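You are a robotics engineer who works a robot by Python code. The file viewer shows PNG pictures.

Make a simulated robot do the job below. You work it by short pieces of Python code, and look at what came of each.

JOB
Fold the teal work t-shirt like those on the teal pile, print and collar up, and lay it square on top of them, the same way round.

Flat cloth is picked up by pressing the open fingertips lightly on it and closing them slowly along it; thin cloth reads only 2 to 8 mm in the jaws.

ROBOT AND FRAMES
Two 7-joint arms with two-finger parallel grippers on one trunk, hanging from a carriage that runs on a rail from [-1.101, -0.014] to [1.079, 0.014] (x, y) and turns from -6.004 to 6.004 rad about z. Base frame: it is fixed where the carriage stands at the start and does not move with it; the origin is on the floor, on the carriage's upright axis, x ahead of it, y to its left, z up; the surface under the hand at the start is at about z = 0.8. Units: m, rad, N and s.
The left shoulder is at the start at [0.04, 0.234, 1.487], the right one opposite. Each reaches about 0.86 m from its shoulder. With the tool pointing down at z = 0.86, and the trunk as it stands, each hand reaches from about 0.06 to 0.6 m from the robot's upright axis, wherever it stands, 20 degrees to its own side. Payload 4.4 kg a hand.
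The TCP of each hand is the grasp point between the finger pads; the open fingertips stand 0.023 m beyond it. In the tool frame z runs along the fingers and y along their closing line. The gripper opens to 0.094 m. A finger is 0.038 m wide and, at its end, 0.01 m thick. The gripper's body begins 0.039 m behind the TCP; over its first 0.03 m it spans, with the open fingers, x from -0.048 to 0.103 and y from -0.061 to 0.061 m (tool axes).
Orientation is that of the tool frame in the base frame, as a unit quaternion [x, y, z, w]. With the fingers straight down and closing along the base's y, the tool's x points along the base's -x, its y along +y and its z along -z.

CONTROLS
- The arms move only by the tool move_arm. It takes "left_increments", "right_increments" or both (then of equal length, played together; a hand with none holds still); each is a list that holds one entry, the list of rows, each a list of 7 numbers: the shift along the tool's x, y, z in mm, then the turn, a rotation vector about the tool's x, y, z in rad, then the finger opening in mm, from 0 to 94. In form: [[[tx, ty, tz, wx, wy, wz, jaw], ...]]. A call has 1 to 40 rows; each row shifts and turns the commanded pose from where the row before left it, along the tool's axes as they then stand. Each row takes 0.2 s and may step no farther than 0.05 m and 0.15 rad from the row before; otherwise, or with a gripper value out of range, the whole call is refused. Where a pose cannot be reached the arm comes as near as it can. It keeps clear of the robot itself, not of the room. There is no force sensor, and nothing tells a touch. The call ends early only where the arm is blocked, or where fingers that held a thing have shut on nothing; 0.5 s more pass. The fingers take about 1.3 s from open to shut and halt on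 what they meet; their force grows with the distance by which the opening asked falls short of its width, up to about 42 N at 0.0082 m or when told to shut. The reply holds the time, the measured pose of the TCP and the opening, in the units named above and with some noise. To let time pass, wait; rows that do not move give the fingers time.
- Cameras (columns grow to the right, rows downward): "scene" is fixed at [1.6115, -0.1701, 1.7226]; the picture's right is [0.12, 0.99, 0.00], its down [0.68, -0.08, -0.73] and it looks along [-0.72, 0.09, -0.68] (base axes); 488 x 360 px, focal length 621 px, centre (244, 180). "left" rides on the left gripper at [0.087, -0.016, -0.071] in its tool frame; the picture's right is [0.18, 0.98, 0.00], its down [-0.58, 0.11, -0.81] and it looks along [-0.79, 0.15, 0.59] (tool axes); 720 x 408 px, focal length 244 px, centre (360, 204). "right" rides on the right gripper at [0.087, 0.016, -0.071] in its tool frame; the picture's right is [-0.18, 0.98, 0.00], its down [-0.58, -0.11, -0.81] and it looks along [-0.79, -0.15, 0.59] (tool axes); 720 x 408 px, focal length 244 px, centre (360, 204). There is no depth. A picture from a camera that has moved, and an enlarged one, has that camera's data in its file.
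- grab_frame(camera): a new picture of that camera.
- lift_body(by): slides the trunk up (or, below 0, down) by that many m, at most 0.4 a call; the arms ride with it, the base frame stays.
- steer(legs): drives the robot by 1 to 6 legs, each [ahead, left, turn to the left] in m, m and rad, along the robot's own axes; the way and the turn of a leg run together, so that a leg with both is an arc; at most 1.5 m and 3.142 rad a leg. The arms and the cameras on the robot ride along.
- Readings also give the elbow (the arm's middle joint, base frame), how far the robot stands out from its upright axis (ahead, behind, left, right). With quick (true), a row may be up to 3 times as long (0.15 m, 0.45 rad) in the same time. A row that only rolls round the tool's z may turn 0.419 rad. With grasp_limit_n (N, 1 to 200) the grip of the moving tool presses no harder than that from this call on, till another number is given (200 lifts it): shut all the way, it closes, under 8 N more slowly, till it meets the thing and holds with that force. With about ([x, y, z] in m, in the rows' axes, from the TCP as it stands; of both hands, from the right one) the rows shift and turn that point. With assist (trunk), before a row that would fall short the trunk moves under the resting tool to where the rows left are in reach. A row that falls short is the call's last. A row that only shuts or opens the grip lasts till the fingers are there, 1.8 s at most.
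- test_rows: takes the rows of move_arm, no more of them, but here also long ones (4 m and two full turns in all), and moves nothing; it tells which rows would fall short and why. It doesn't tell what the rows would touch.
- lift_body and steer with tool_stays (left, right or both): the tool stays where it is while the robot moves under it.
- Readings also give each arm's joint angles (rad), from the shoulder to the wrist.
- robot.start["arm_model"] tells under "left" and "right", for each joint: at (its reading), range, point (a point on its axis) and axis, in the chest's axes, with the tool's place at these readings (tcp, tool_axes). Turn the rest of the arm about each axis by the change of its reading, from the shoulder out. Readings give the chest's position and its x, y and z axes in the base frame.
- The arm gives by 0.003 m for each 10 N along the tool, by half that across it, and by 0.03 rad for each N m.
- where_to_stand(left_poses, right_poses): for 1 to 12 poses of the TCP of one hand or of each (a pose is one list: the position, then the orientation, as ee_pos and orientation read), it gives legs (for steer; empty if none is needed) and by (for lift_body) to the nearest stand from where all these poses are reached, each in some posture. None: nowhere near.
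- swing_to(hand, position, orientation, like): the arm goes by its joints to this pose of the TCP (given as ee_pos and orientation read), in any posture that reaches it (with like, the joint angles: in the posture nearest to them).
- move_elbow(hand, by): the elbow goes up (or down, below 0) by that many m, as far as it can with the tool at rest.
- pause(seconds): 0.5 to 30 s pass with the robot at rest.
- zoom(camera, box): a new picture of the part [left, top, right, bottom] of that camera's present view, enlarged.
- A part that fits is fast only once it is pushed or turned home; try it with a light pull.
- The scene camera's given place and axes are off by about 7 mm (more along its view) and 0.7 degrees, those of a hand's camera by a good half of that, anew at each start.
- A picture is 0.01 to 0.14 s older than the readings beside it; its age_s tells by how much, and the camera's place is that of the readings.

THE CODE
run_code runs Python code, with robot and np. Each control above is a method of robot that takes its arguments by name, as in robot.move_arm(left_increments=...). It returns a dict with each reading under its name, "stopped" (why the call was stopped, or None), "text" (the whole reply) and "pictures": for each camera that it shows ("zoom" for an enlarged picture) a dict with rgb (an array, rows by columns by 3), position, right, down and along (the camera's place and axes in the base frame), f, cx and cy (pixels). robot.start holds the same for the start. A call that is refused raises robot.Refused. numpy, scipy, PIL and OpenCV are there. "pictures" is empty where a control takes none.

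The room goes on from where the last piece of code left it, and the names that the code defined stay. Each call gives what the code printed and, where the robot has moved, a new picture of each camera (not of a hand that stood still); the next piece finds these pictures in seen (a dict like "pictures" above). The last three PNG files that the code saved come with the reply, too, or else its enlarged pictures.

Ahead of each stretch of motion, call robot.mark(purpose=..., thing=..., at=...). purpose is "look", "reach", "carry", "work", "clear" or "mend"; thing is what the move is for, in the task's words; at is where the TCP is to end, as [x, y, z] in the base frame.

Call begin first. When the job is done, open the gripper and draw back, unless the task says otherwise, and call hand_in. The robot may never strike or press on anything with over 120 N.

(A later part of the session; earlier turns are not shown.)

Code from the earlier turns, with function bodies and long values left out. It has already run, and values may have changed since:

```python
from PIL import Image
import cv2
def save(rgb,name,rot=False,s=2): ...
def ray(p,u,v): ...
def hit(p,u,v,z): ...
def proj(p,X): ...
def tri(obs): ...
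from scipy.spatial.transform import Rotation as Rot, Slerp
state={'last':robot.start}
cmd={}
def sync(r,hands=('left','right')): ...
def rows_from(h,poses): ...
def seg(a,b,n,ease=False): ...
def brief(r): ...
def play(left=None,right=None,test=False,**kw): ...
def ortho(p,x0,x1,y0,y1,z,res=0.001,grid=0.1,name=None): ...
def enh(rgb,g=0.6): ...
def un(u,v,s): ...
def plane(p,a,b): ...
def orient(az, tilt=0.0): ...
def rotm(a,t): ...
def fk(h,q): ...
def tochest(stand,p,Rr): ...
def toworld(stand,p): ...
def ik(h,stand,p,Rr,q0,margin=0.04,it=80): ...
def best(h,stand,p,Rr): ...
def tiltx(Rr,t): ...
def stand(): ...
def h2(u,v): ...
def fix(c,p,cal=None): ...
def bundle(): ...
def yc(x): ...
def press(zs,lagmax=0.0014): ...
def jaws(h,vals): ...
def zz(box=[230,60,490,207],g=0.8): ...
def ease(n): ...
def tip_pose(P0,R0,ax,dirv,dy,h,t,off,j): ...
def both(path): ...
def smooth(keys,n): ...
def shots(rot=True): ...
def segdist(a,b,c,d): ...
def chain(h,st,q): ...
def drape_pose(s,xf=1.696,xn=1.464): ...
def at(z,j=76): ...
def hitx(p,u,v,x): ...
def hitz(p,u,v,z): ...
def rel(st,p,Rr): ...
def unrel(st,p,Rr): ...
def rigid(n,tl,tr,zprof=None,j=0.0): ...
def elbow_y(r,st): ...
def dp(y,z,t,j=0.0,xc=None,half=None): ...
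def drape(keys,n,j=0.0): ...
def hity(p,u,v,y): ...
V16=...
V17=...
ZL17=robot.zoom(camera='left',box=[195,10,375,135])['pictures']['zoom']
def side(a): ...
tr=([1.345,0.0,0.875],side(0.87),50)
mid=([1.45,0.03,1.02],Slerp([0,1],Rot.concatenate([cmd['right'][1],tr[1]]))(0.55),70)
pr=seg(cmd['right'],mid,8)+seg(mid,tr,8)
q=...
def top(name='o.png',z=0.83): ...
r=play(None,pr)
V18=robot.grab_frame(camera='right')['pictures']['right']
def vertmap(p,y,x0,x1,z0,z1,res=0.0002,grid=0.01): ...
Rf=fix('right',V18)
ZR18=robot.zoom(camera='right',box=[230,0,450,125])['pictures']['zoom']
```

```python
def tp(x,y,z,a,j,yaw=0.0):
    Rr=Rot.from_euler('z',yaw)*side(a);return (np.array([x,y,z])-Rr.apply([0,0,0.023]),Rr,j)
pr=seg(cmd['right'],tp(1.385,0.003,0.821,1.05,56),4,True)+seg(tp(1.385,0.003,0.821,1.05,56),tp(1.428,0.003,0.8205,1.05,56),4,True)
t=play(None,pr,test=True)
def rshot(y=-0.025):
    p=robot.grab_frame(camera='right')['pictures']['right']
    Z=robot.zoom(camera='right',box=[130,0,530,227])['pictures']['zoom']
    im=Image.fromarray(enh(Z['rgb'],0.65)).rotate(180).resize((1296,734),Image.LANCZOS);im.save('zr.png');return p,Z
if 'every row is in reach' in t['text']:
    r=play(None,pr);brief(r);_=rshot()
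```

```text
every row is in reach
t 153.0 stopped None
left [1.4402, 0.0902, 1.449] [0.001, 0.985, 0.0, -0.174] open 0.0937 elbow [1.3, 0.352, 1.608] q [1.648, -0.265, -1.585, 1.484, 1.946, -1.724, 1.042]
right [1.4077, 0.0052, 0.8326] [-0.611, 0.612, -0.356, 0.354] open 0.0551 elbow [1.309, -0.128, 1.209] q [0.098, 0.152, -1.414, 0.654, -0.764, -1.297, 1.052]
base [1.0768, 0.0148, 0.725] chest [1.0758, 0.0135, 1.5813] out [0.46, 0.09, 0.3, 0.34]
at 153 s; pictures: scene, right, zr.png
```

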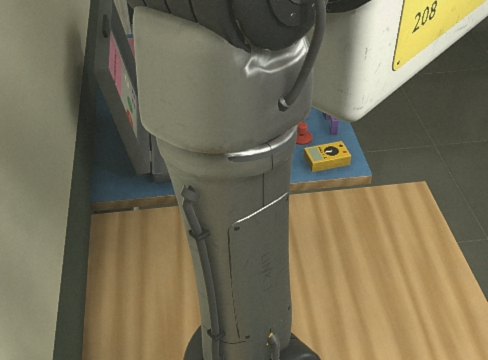

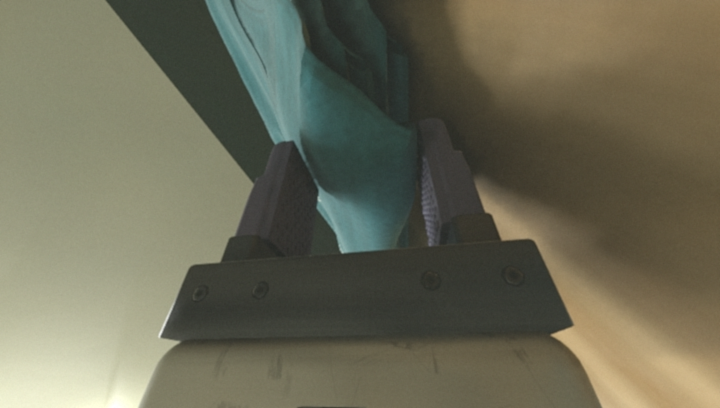

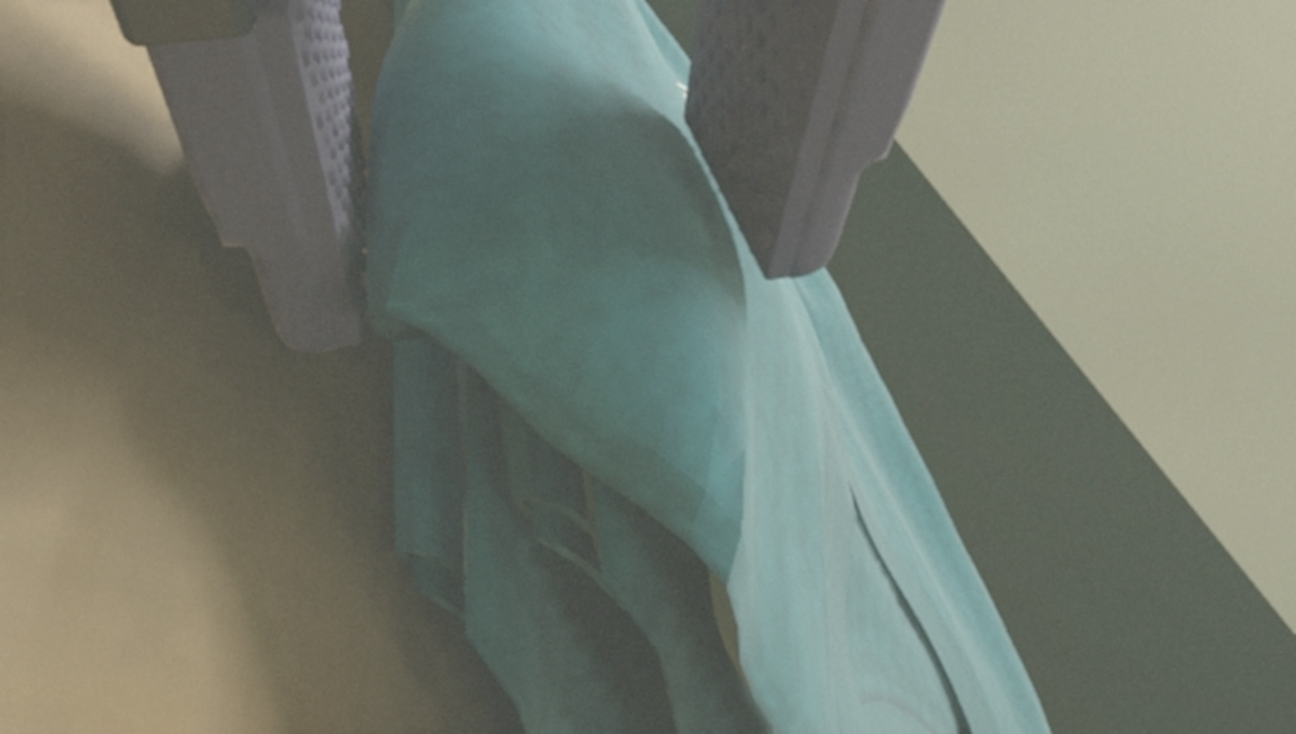

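```python
p,Z=rshot()
Image.fromarray(vertmap(fix('right',Z),-0.023,1.36,1.54,0.77,0.89,0.00016)).save('v.png')
T1=top('o.png')
```

```text
at 153 s; pictures: zr.png, v.png, o.png
```

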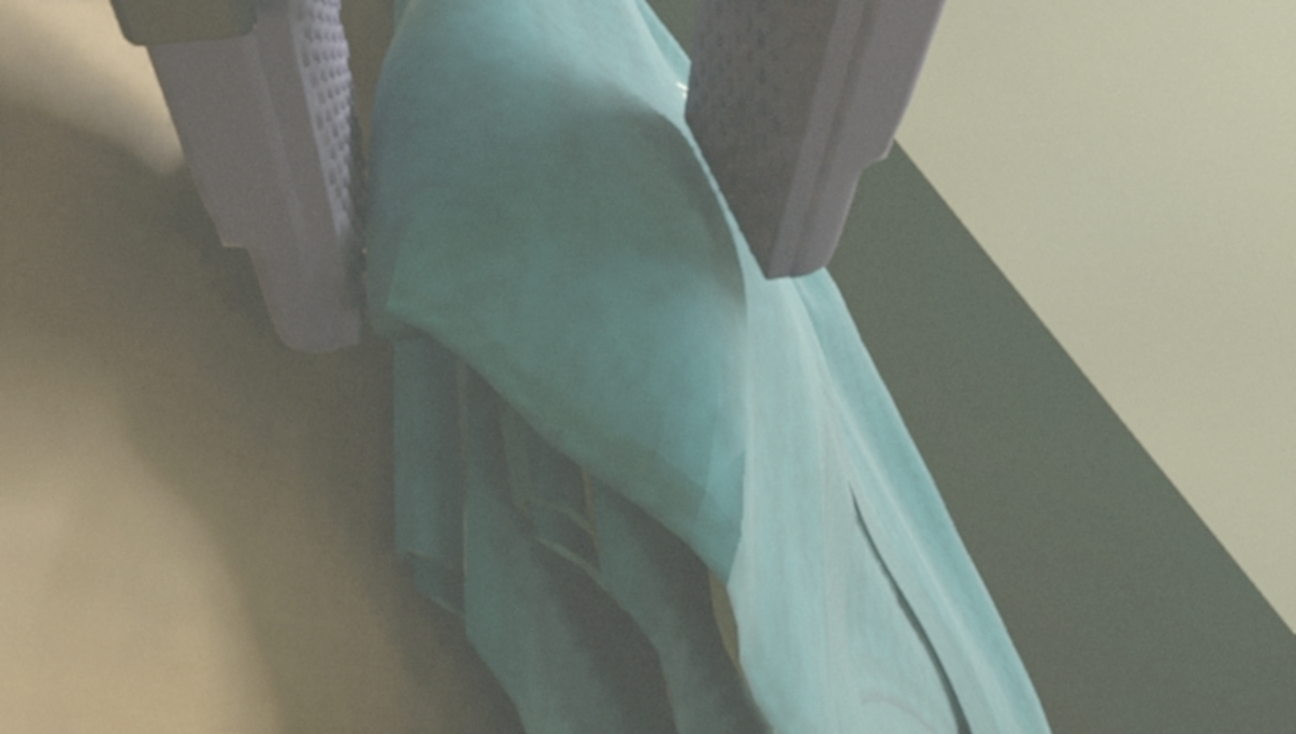

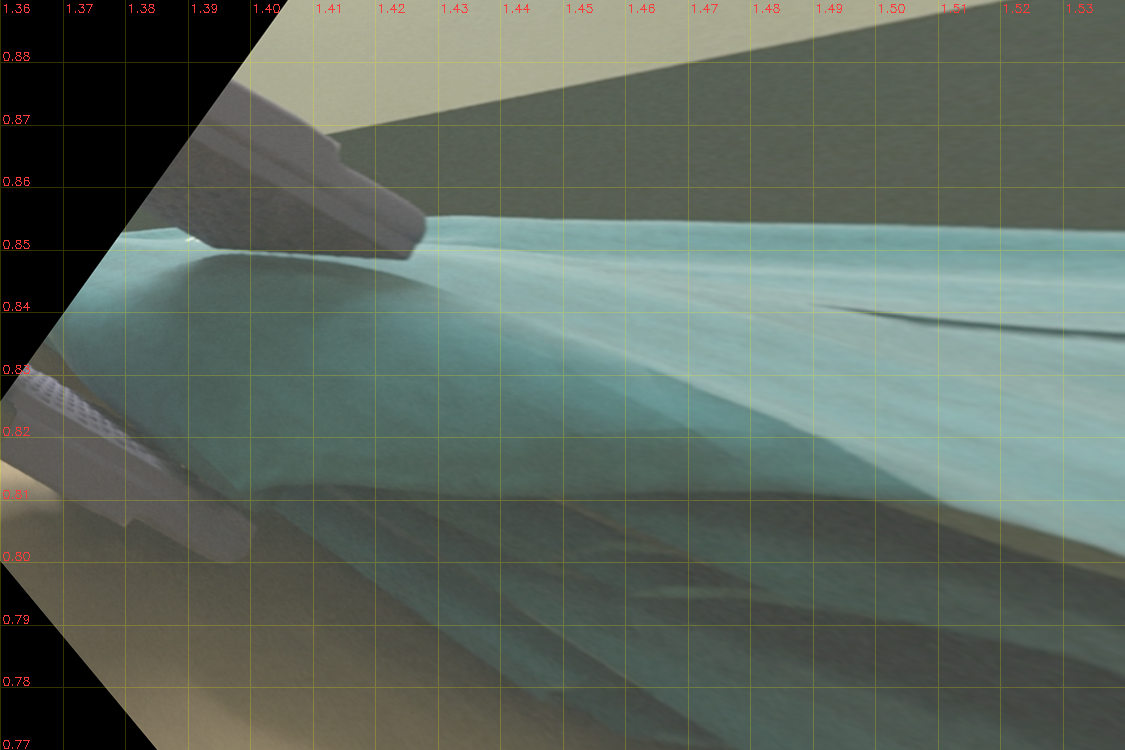

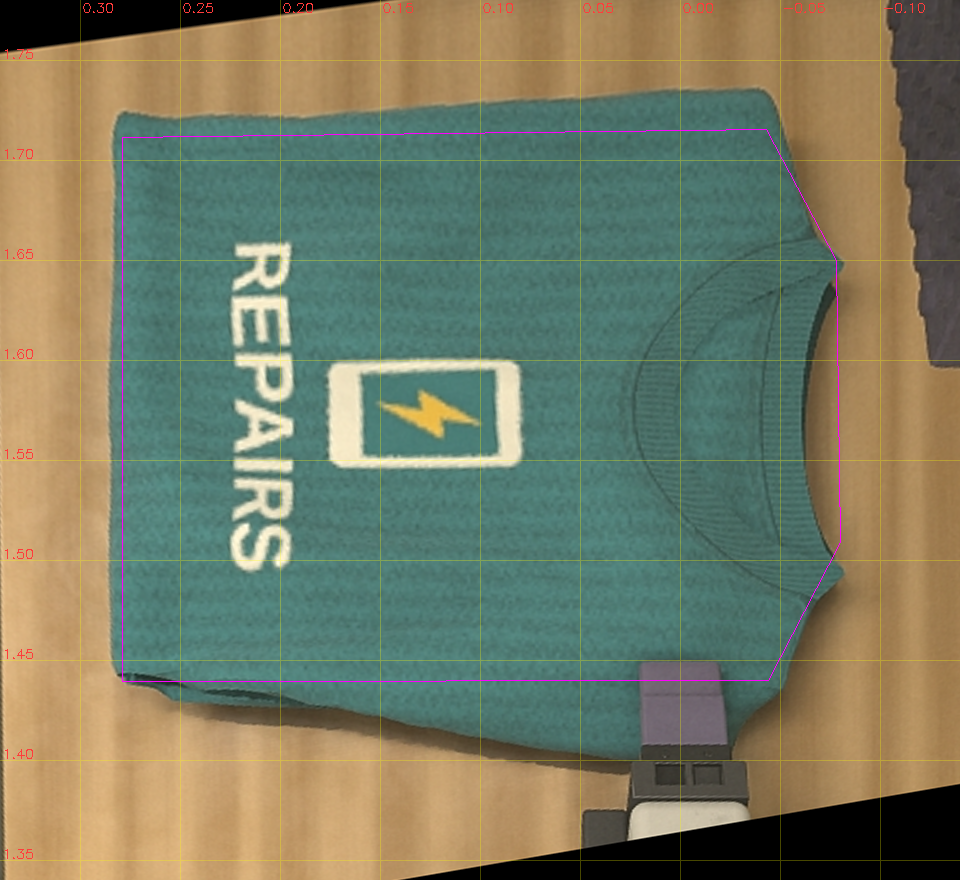

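```python
pr=[tp(1.428-0.005*s,0.003,0.8205+0.017*s,1.05,j) for s,j in((0.25,44),(0.5,30),(0.75,16),(1.0,0))]
r=play(None,pr);brief(r)
p,Z=rshot()
Image.fromarray(vertmap(fix('right',Z),-0.023,1.36,1.54,0.77,0.89,0.00016)).save('v.png')
```

```text
t 154.3 stopped None
left [1.4403, 0.0901, 1.4491] [0.001, 0.985, 0.0, -0.174] open 0.0937 elbow [1.3, 0.352, 1.608] q [1.648, -0.265, -1.585, 1.484, 1.946, -1.724, 1.042]
right [1.4029, 0.0043, 0.8492] [-0.612, 0.612, -0.355, 0.353] open 0.0066 elbow [1.322, -0.152, 1.211] q [0.08, 0.222, -1.403, 0.827, -0.756, -1.367, 0.981]
base [1.0768, 0.0148, 0.725] chest [1.0759, 0.0135, 1.5813] out [0.46, 0.09, 0.3, 0.36]
at 154 s; pictures: scene, right, zr.png, v.png
```

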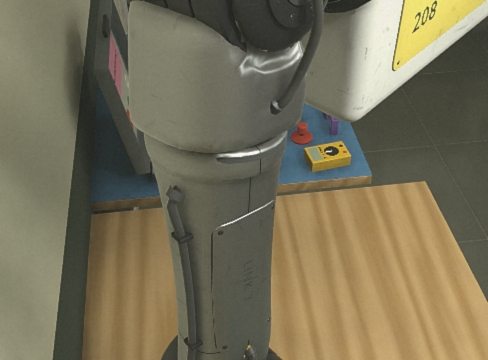

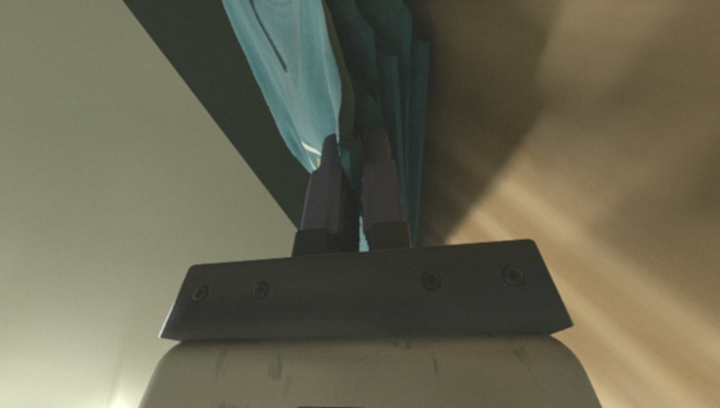

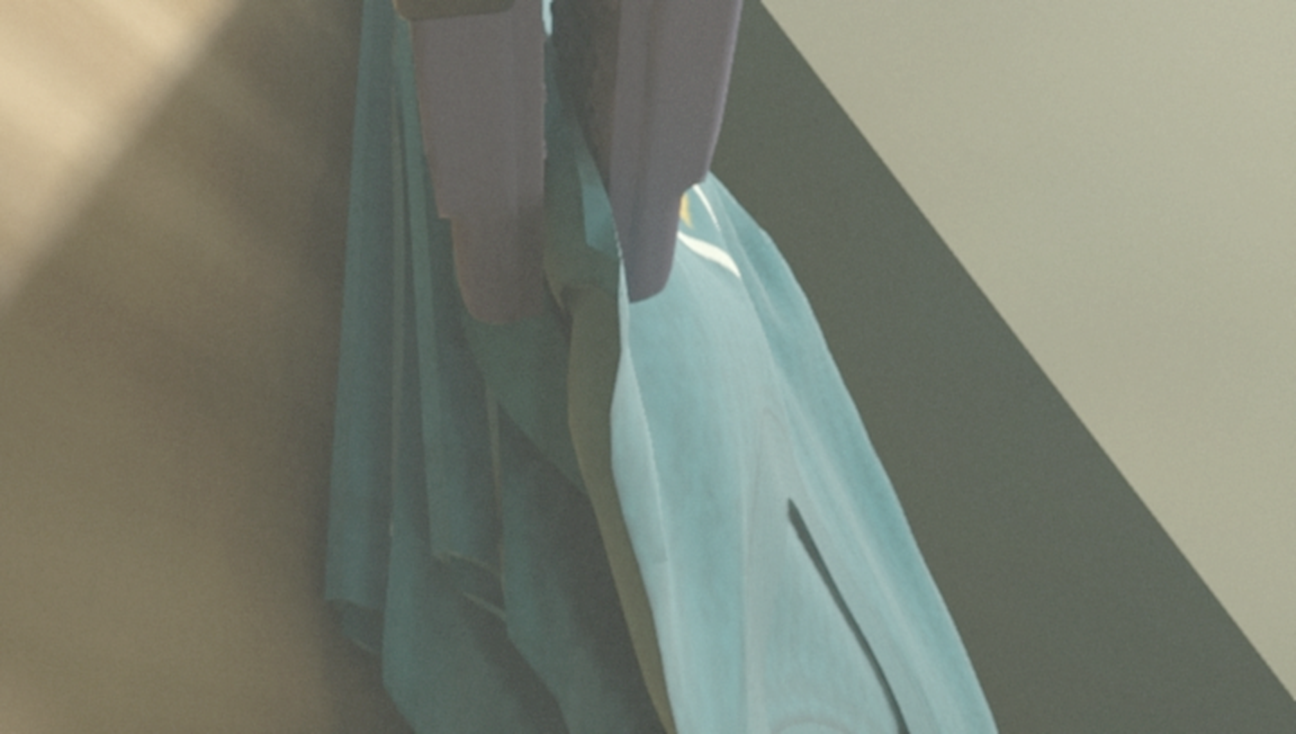

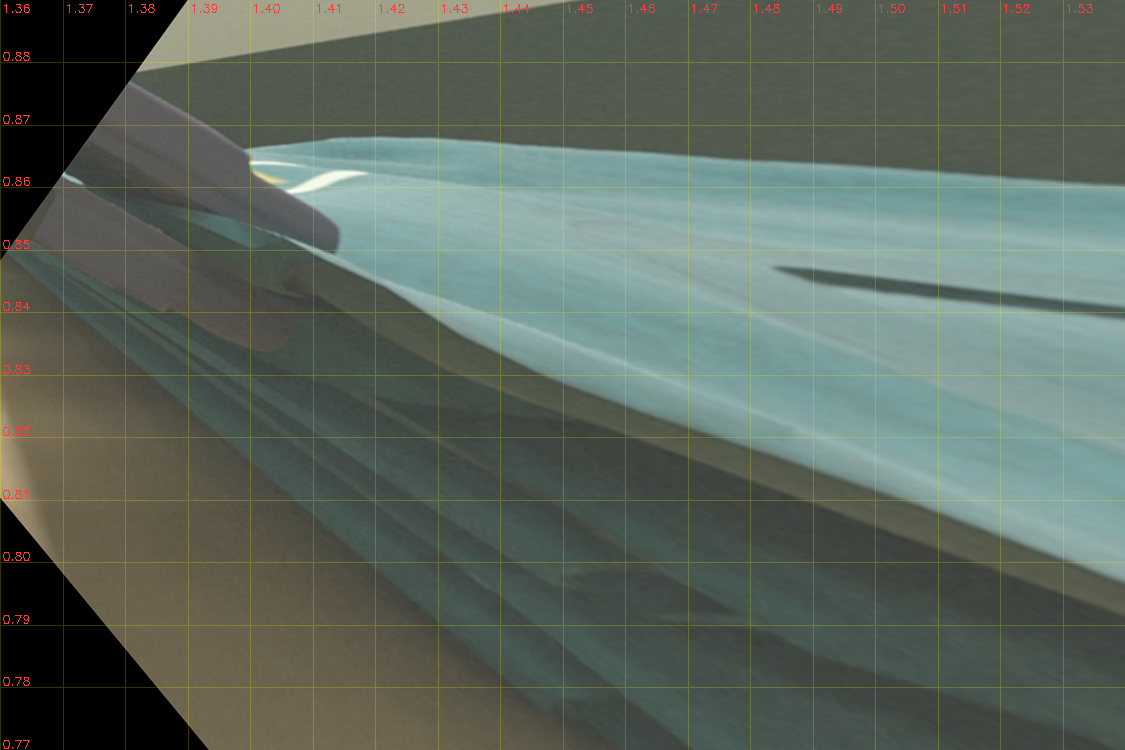

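```python
Zf=fix('right',Z)
for n,(u,v) in dict(mine=(495,400),mine2=(585,490),tophem=(435,555),topsh=(510,635),bothem=(328,598),botsh=(385,685)).items():
    print(n,[hitx(Zf,*un(u,v,1.8),x) for x in(1.43,1.44,1.47)])
Z2=robot.zoom(camera='right',box=[310,30,450,170])['pictures']['zoom']
g=Z2['rgb'].astype(float);g=np.clip((g-20)/70,0,1)**0.9*255
save(g.astype(np.uint8),'zr2.png',True,2)
```

```text
mine [array([ 1.43  , -0.0154,  0.8208]), array([ 1.44  , -0.0086,  0.8156]), array([1.47  , 0.0118, 0.8   ])]
mine2 [array([ 1.43  , -0.0331,  0.8318]), array([ 1.44  , -0.0281,  0.8277]), array([ 1.47  , -0.0133,  0.8156])]
tophem [array([ 1.43  , -0.0325,  0.8087]), array([ 1.44  , -0.0275,  0.8023]), array([ 1.47  , -0.0124,  0.783 ])]
topsh [array([ 1.43  , -0.0449,  0.8184]), array([ 1.44  , -0.0412,  0.813 ]), array([ 1.47  , -0.0301,  0.7967])]
bothem [array([ 1.43  , -0.0316,  0.7911]), array([ 1.44  , -0.0265,  0.7828]), array([ 1.47  , -0.0112,  0.758 ])]
botsh [array([ 1.43  , -0.0444,  0.8004]), array([ 1.44  , -0.0407,  0.7931]), array([ 1.47  , -0.0294,  0.7711])]
at 154 s; pictures: zr2.png
```

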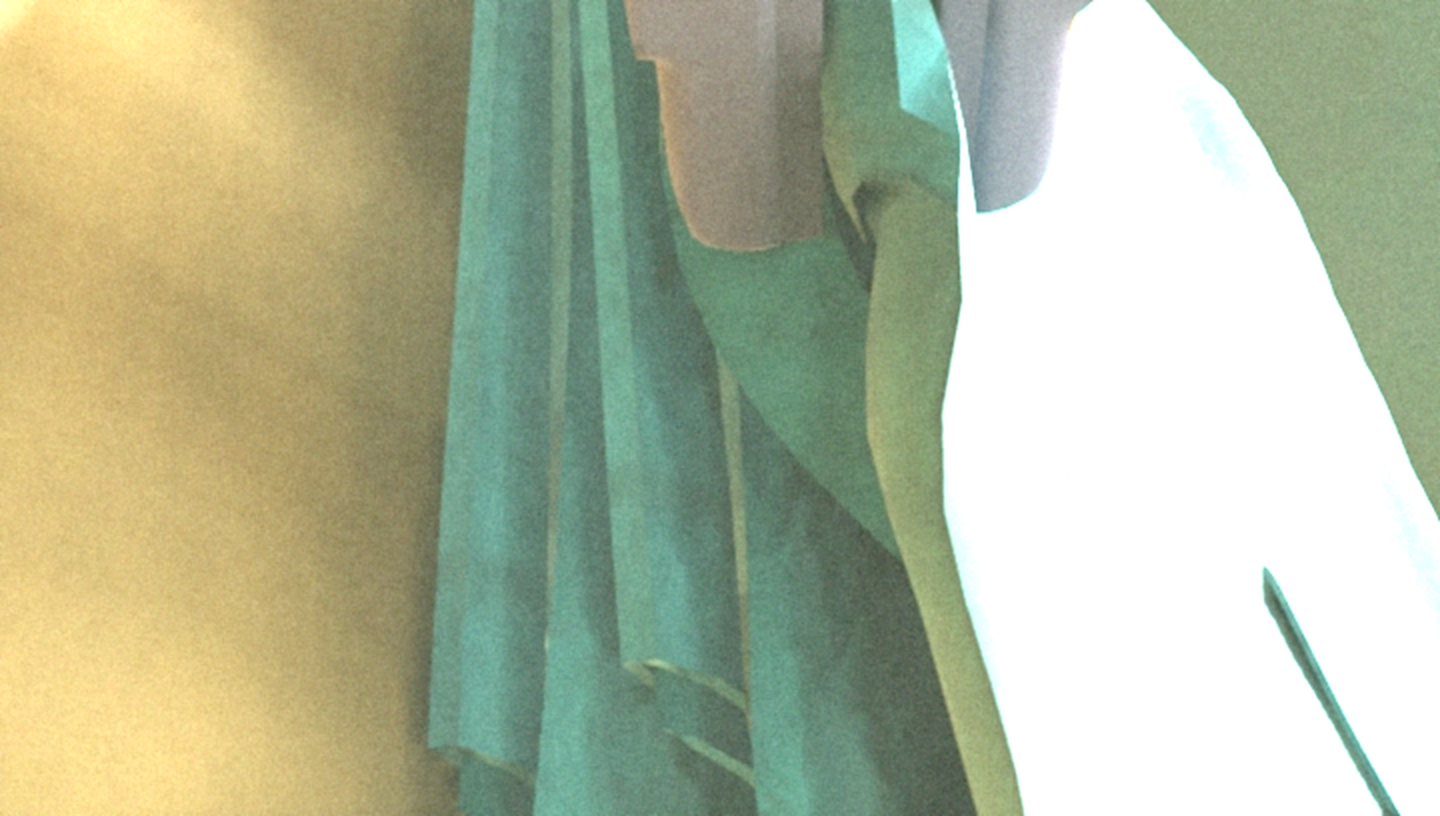

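```python
robot.mark(purpose='mend',thing='near shoulder fold of the teal t-shirt: tuck it in',at=[1.465,0.0,0.857])
pr=[tp(1.425,0.003,0.843,1.05,0)]+seg(tp(1.425,0.003,0.843,1.05,0),tp(1.485,0.0,0.846,1.05,0),6,True)
r=play(None,pr);brief(r)
p,Z=rshot()
Image.fromarray(vertmap(fix('right',Z),-0.023,1.41,1.59,0.78,0.90,0.00016)).save('v.png')
T2=top('o.png')
```

```text
t 156.3 stopped None
left [1.4402, 0.0901, 1.449] [0.001, 0.985, 0.0, -0.174] open 0.0937 elbow [1.3, 0.352, 1.608] q [1.648, -0.265, -1.583, 1.484, 1.948, -1.724, 1.044]
right [1.4641, 0.001, 0.8576] [0.612, -0.612, 0.355, -0.354] open 0.0063 elbow [1.361, -0.162, 1.219] q [0.145, 0.312, -1.403, 0.885, -0.702, -1.307, 0.946]
base [1.0768, 0.0148, 0.725] chest [1.0758, 0.0135, 1.5805] out [0.46, 0.09, 0.3, 0.4]
at 157 s; pictures: scene, right, zr.png, v.png, o.png
```

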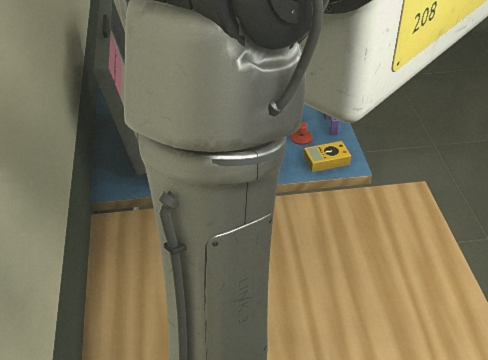

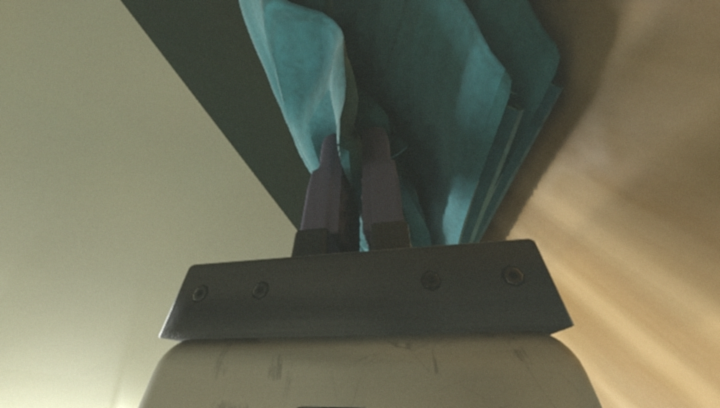

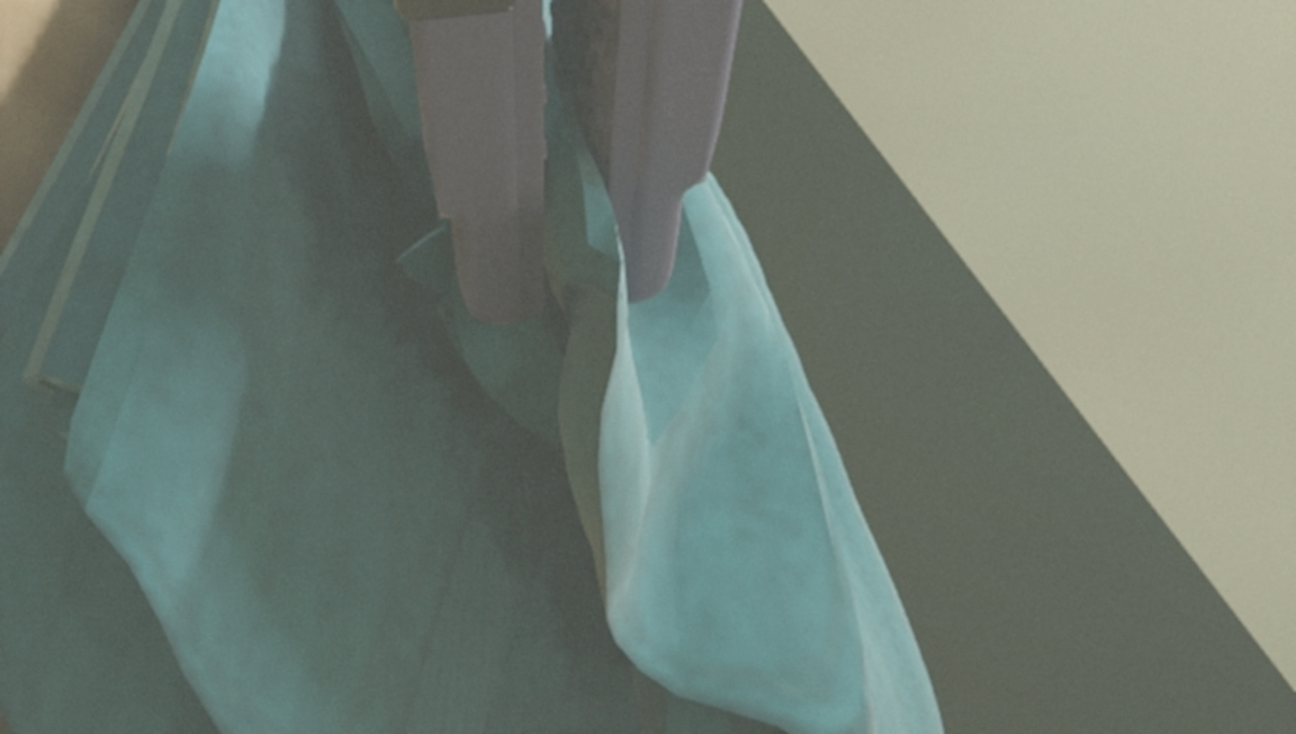

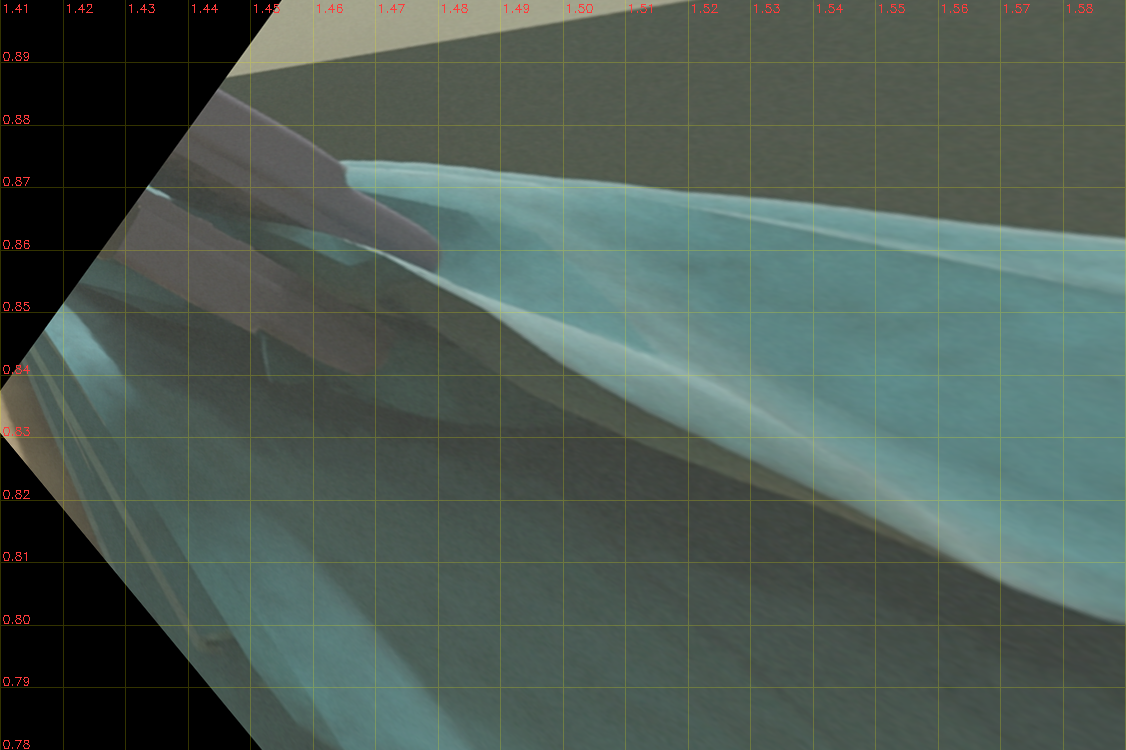

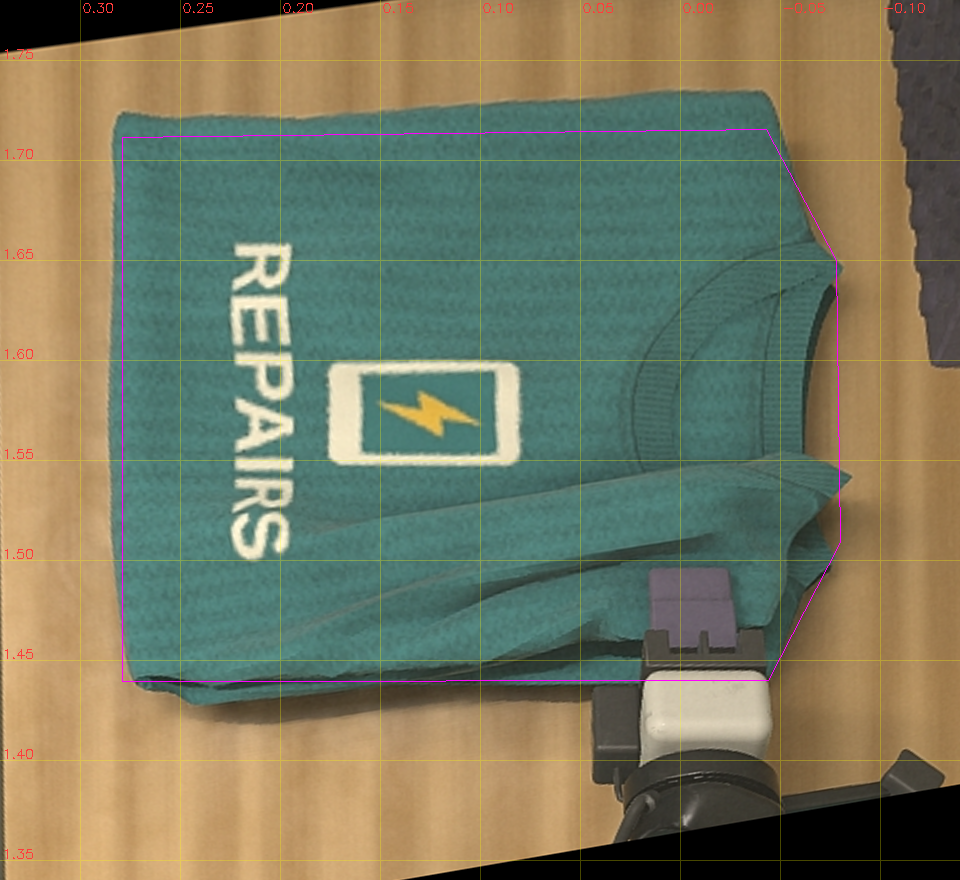

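```python
Z2=robot.zoom(camera='right',box=[330,60,540,250])['pictures']['zoom']
g=Z2['rgb'].astype(float);g=np.clip((g-25)/65,0,1)**0.9*255
save(cv2.GaussianBlur(g.astype(np.uint8),(0,0),0.8),'zr2.png',True,2)
Zf=fix('right',Z)
for n,(u,v) in dict(corner=(398,260),flap1=(470,370),flap2=(560,445),edge=(335,0),edge2=(415,170),topsh=(66,465)).items():
    print(n,[hit(Zf,*un(u,v,1.8),z) for z in(0.813,0.82,0.83)])
Z3=robot.zoom(camera='left',box=[275,30,425,115])['pictures']['zoom'];save(enh(Z3['rgb'],0.65),'zl.png',True,2)
```

```text
corner [array([1.4913, 0.0174, 0.813 ]), array([1.4812, 0.0067, 0.82  ]), array([ 1.4666, -0.0087,  0.83  ])]
flap1 [array([1.5138, 0.0048, 0.813 ]), array([ 1.5013, -0.0046,  0.82  ]), array([ 1.4833, -0.0181,  0.83  ])]
flap2 [array([1.5495, 0.0035, 0.813 ]), array([ 1.5332, -0.0058,  0.82  ]), array([ 1.5099, -0.019 ,  0.83  ])]
edge [array([1.4696, 0.083 , 0.813 ]), array([1.4617, 0.0653, 0.82  ]), array([1.4505, 0.04  , 0.83  ])]
edge2 [array([1.4993, 0.0489, 0.813 ]), array([1.4883, 0.0348, 0.82  ]), array([1.4725, 0.0147, 0.83  ])]
topsh [array([ 1.4387, -0.0409,  0.813 ]), array([ 1.4341, -0.0455,  0.82  ]), array([ 1.4275, -0.0521,  0.83  ])]
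at 158 s; pictures: zr2.png, zl.png
```

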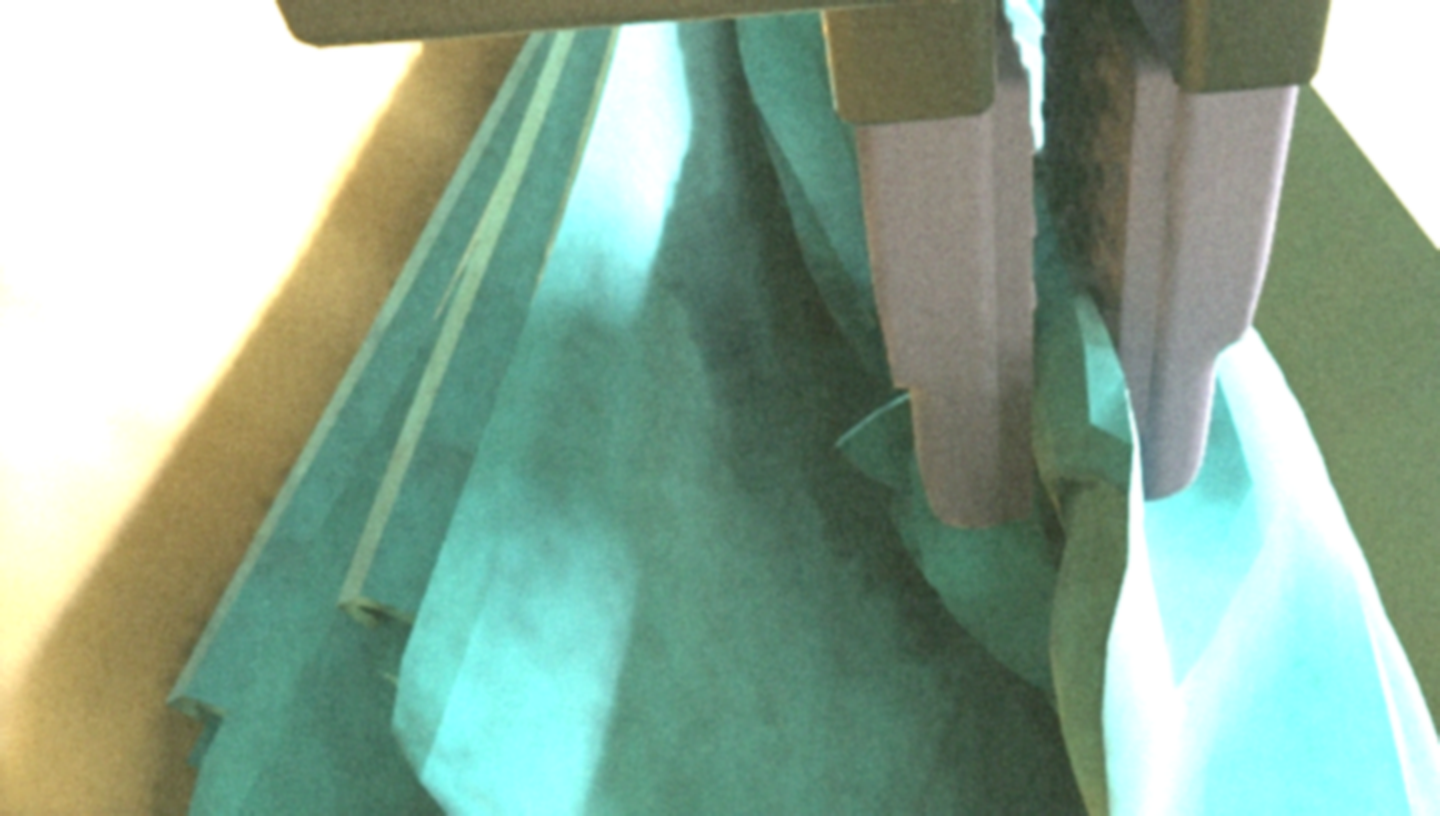

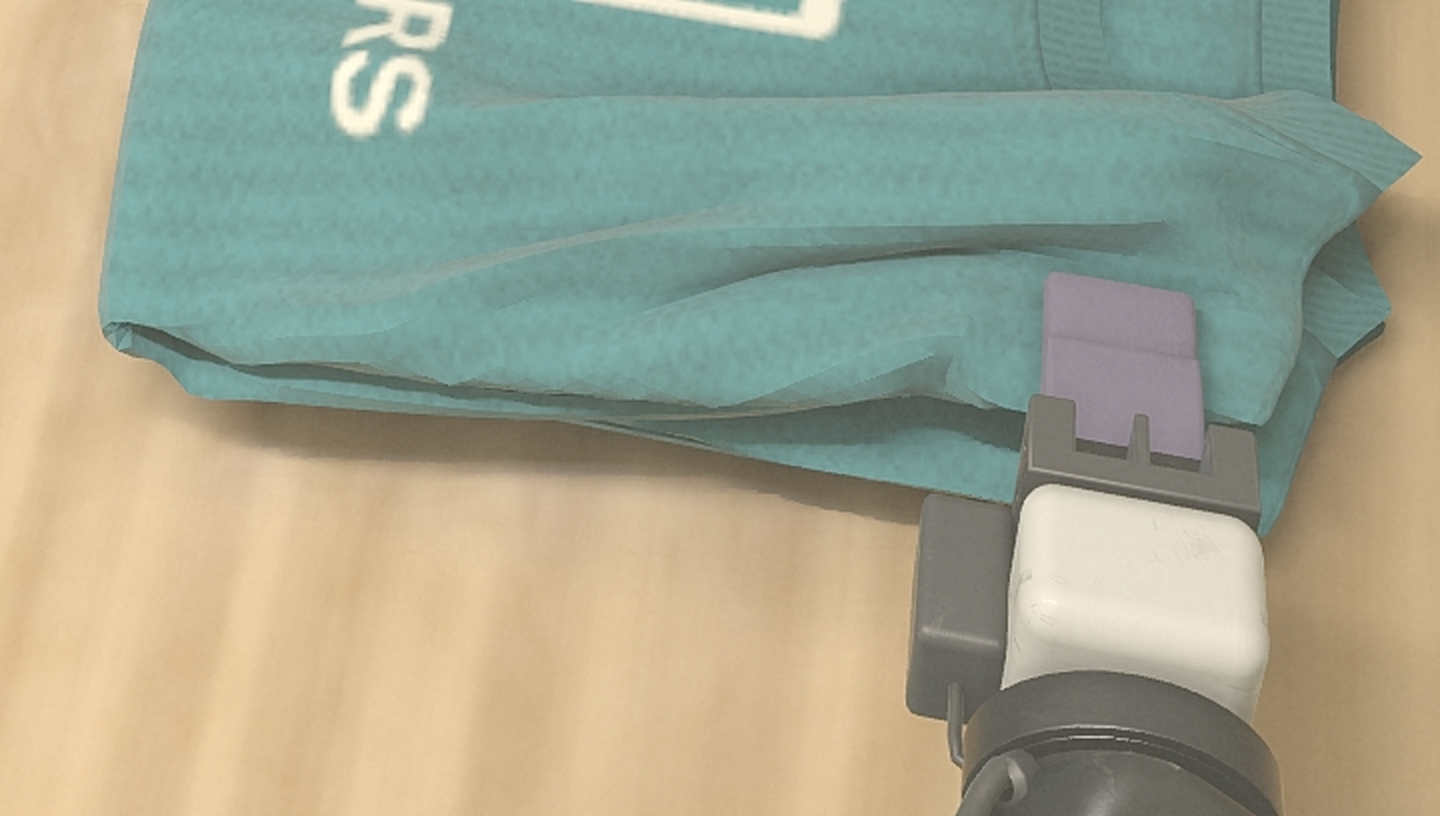

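```python
pr=[tp(1.485,0.0,0.846+0.004*s,1.05-0.8*s,0) for s in ease(7)]
pr+=[tp(1.483,0.0,0.851,0.25,14),tp(1.477,0.0,0.852,0.25,28),tp(1.472,0.0,0.862,0.25,36),tp(1.468,0.0,0.885,0.25,36),tp(1.465,-0.005,0.905,0.25,36)]
t=play(None,pr,test=True)
q=state['last']['right_joint angles'];ys=[]
for p in pr:
    q,e,el=ik('right',stand(),p[0],p[1],q);ys.append(el[1])
print(min(ys))
if 'every row is in reach' in t['text'] and min(ys)>-0.27:
    r=play(None,pr);brief(r)
    p=robot.grab_frame(camera='right')['pictures']['right'];save(enh(p['rgb'],0.7),'r.png',True,2)
    T3=top('o.png')
```

```text
every row is in reach
-0.2560612235944617
Traceback (most recent call last):
  File "code59", line 10, in <module>
    r=play(None,pr);brief(r)
  File "code4", line 34, in play
    r=robot.move_arm(**a,**kw)
Refused: row 4 steps farther than a row can; nothing moved
at 158 s; pictures: scene
```

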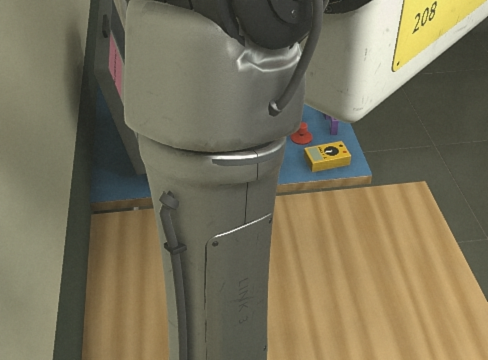

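```python
pr=[tp(1.485,0.0,0.846+0.004*s,1.05-0.75*s,0) for s in ease(8)]
pr+=[tp(1.483,0.0,0.851,0.3,14),tp(1.477,0.0,0.852,0.3,28),tp(1.472,0.0,0.862,0.3,36),tp(1.468,0.0,0.885,0.3,36),tp(1.462,0.0,0.905,0.3,36)]
r=play(None,pr);brief(r)
p=robot.grab_frame(camera='right')['pictures']['right'];save(enh(p['rgb'],0.7),'r.png',True,2);V19=p
T3=top('o.png')
```

```text
t 161.0 stopped None
left [1.4403, 0.0901, 1.449] [0.001, 0.985, 0.0, -0.174] open 0.0937 elbow [1.3, 0.352, 1.608] q [1.648, -0.265, -1.583, 1.484, 1.948, -1.724, 1.044]
right [1.4545, 0.0004, 0.9272] [0.699, -0.699, 0.106, -0.106] open 0.036 elbow [1.457, -0.253, 1.283] q [0.204, 0.698, -1.306, 1.585, 0.115, -1.096, 0.417]
base [1.0768, 0.0148, 0.725] chest [1.0759, 0.0135, 1.5808] out [0.46, 0.09, 0.3, 0.53]
at 161 s; pictures: scene, right, r.png, o.png
```

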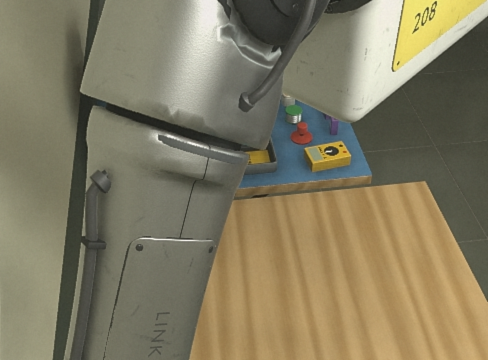

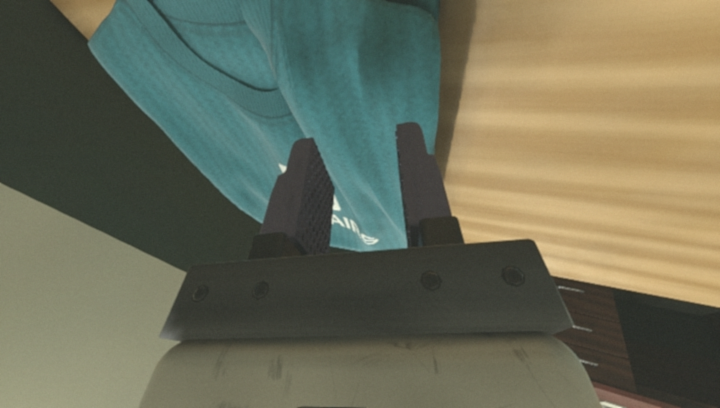

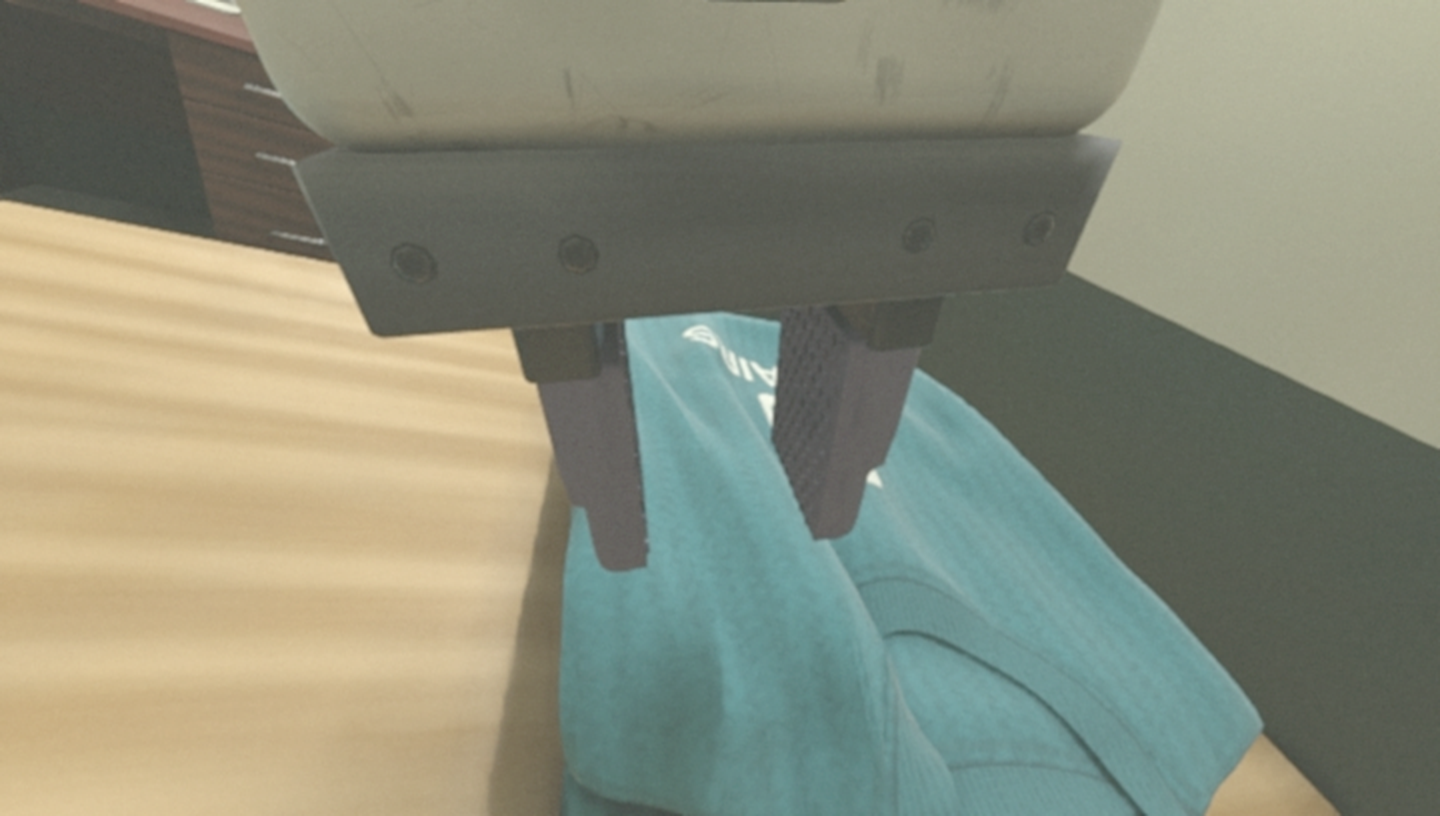

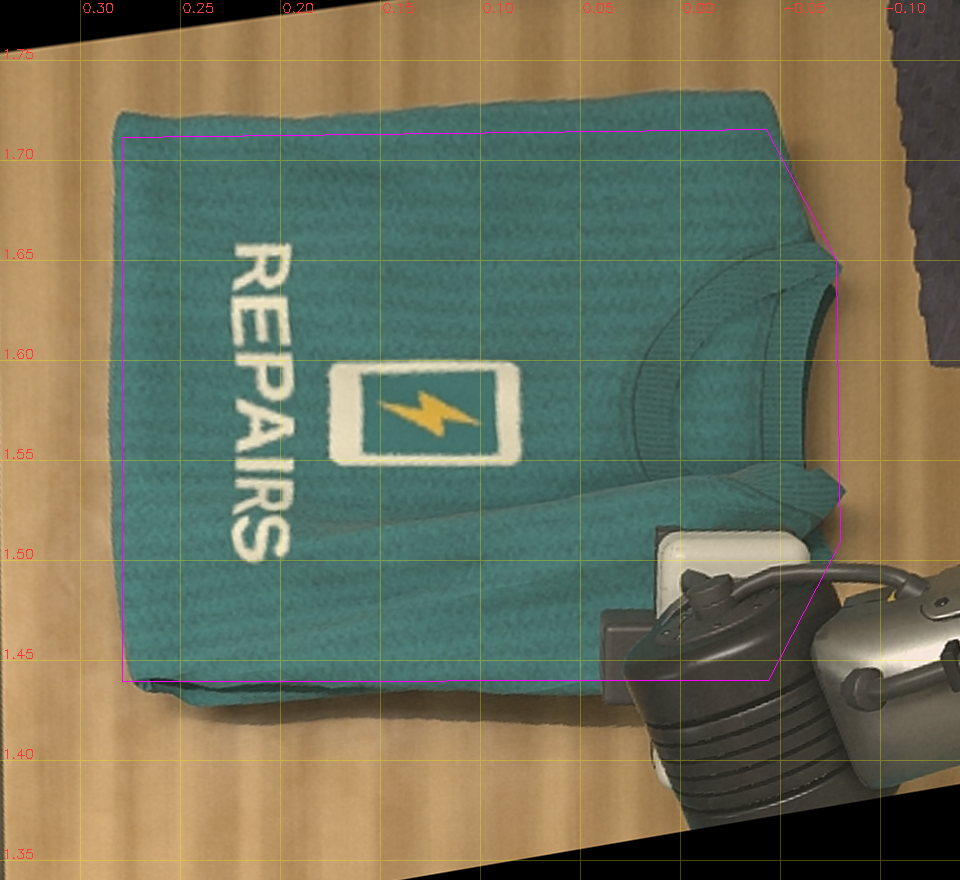

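```python
robot.mark(purpose='mend',thing='ridge beside the collar of the teal t-shirt: smooth it',at=[1.51,-0.01,0.868])
a=0.5
ks=[(1.462,0.905),(1.52,0.912),(1.572,0.895),(1.582,0.865),(1.572,0.848),(1.52,0.847)]
K=smooth([(x,z,aa,j,y) for (x,z),aa,j,y in zip(ks,(0.3,0.4,a,a,a,a),(36,18,6,6,6,6),(0,-0.005,-0.012,-0.012,-0.012,-0.012))],16)
pr=[tp(x,y,z,aa,6 if j<9 else j) for x,z,aa,j,y in K]
q=state['last']['right_joint angles'];ys=[]
for p in pr:
    q,e,el=ik('right',stand(),p[0],p[1],q);ys.append(el[1])
print(min(ys));t=play(None,pr,test=True)
if 'every row is in reach' in t['text'] and min(ys)>-0.272:
    r=play(None,pr);brief(r)
    p=robot.grab_frame(camera='right')['pictures']['right'];save(enh(p['rgb'],0.7),'r.png',True,2);V20=p
    T4=top('o.png')
```

```text
-0.254218822958052
every row is in reach
t 164.8 stopped None
left [1.4403, 0.09, 1.449] [0.001, 0.985, 0.0, -0.174] open 0.0937 elbow [1.3, 0.352, 1.608] q [1.648, -0.265, -1.585, 1.484, 1.948, -1.724, 1.044]
right [1.5085, -0.0112, 0.8684] [-0.683, 0.687, -0.175, 0.177] open 0.0066 elbow [1.435, -0.223, 1.26] q [0.199, 0.581, -1.283, 1.23, -0.129, -0.942, 0.522]
base [1.0768, 0.0148, 0.725] chest [1.0759, 0.0134, 1.581] out [0.46, 0.09, 0.3, 0.49]
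at 165 s; pictures: scene, right, r.png, o.png
```

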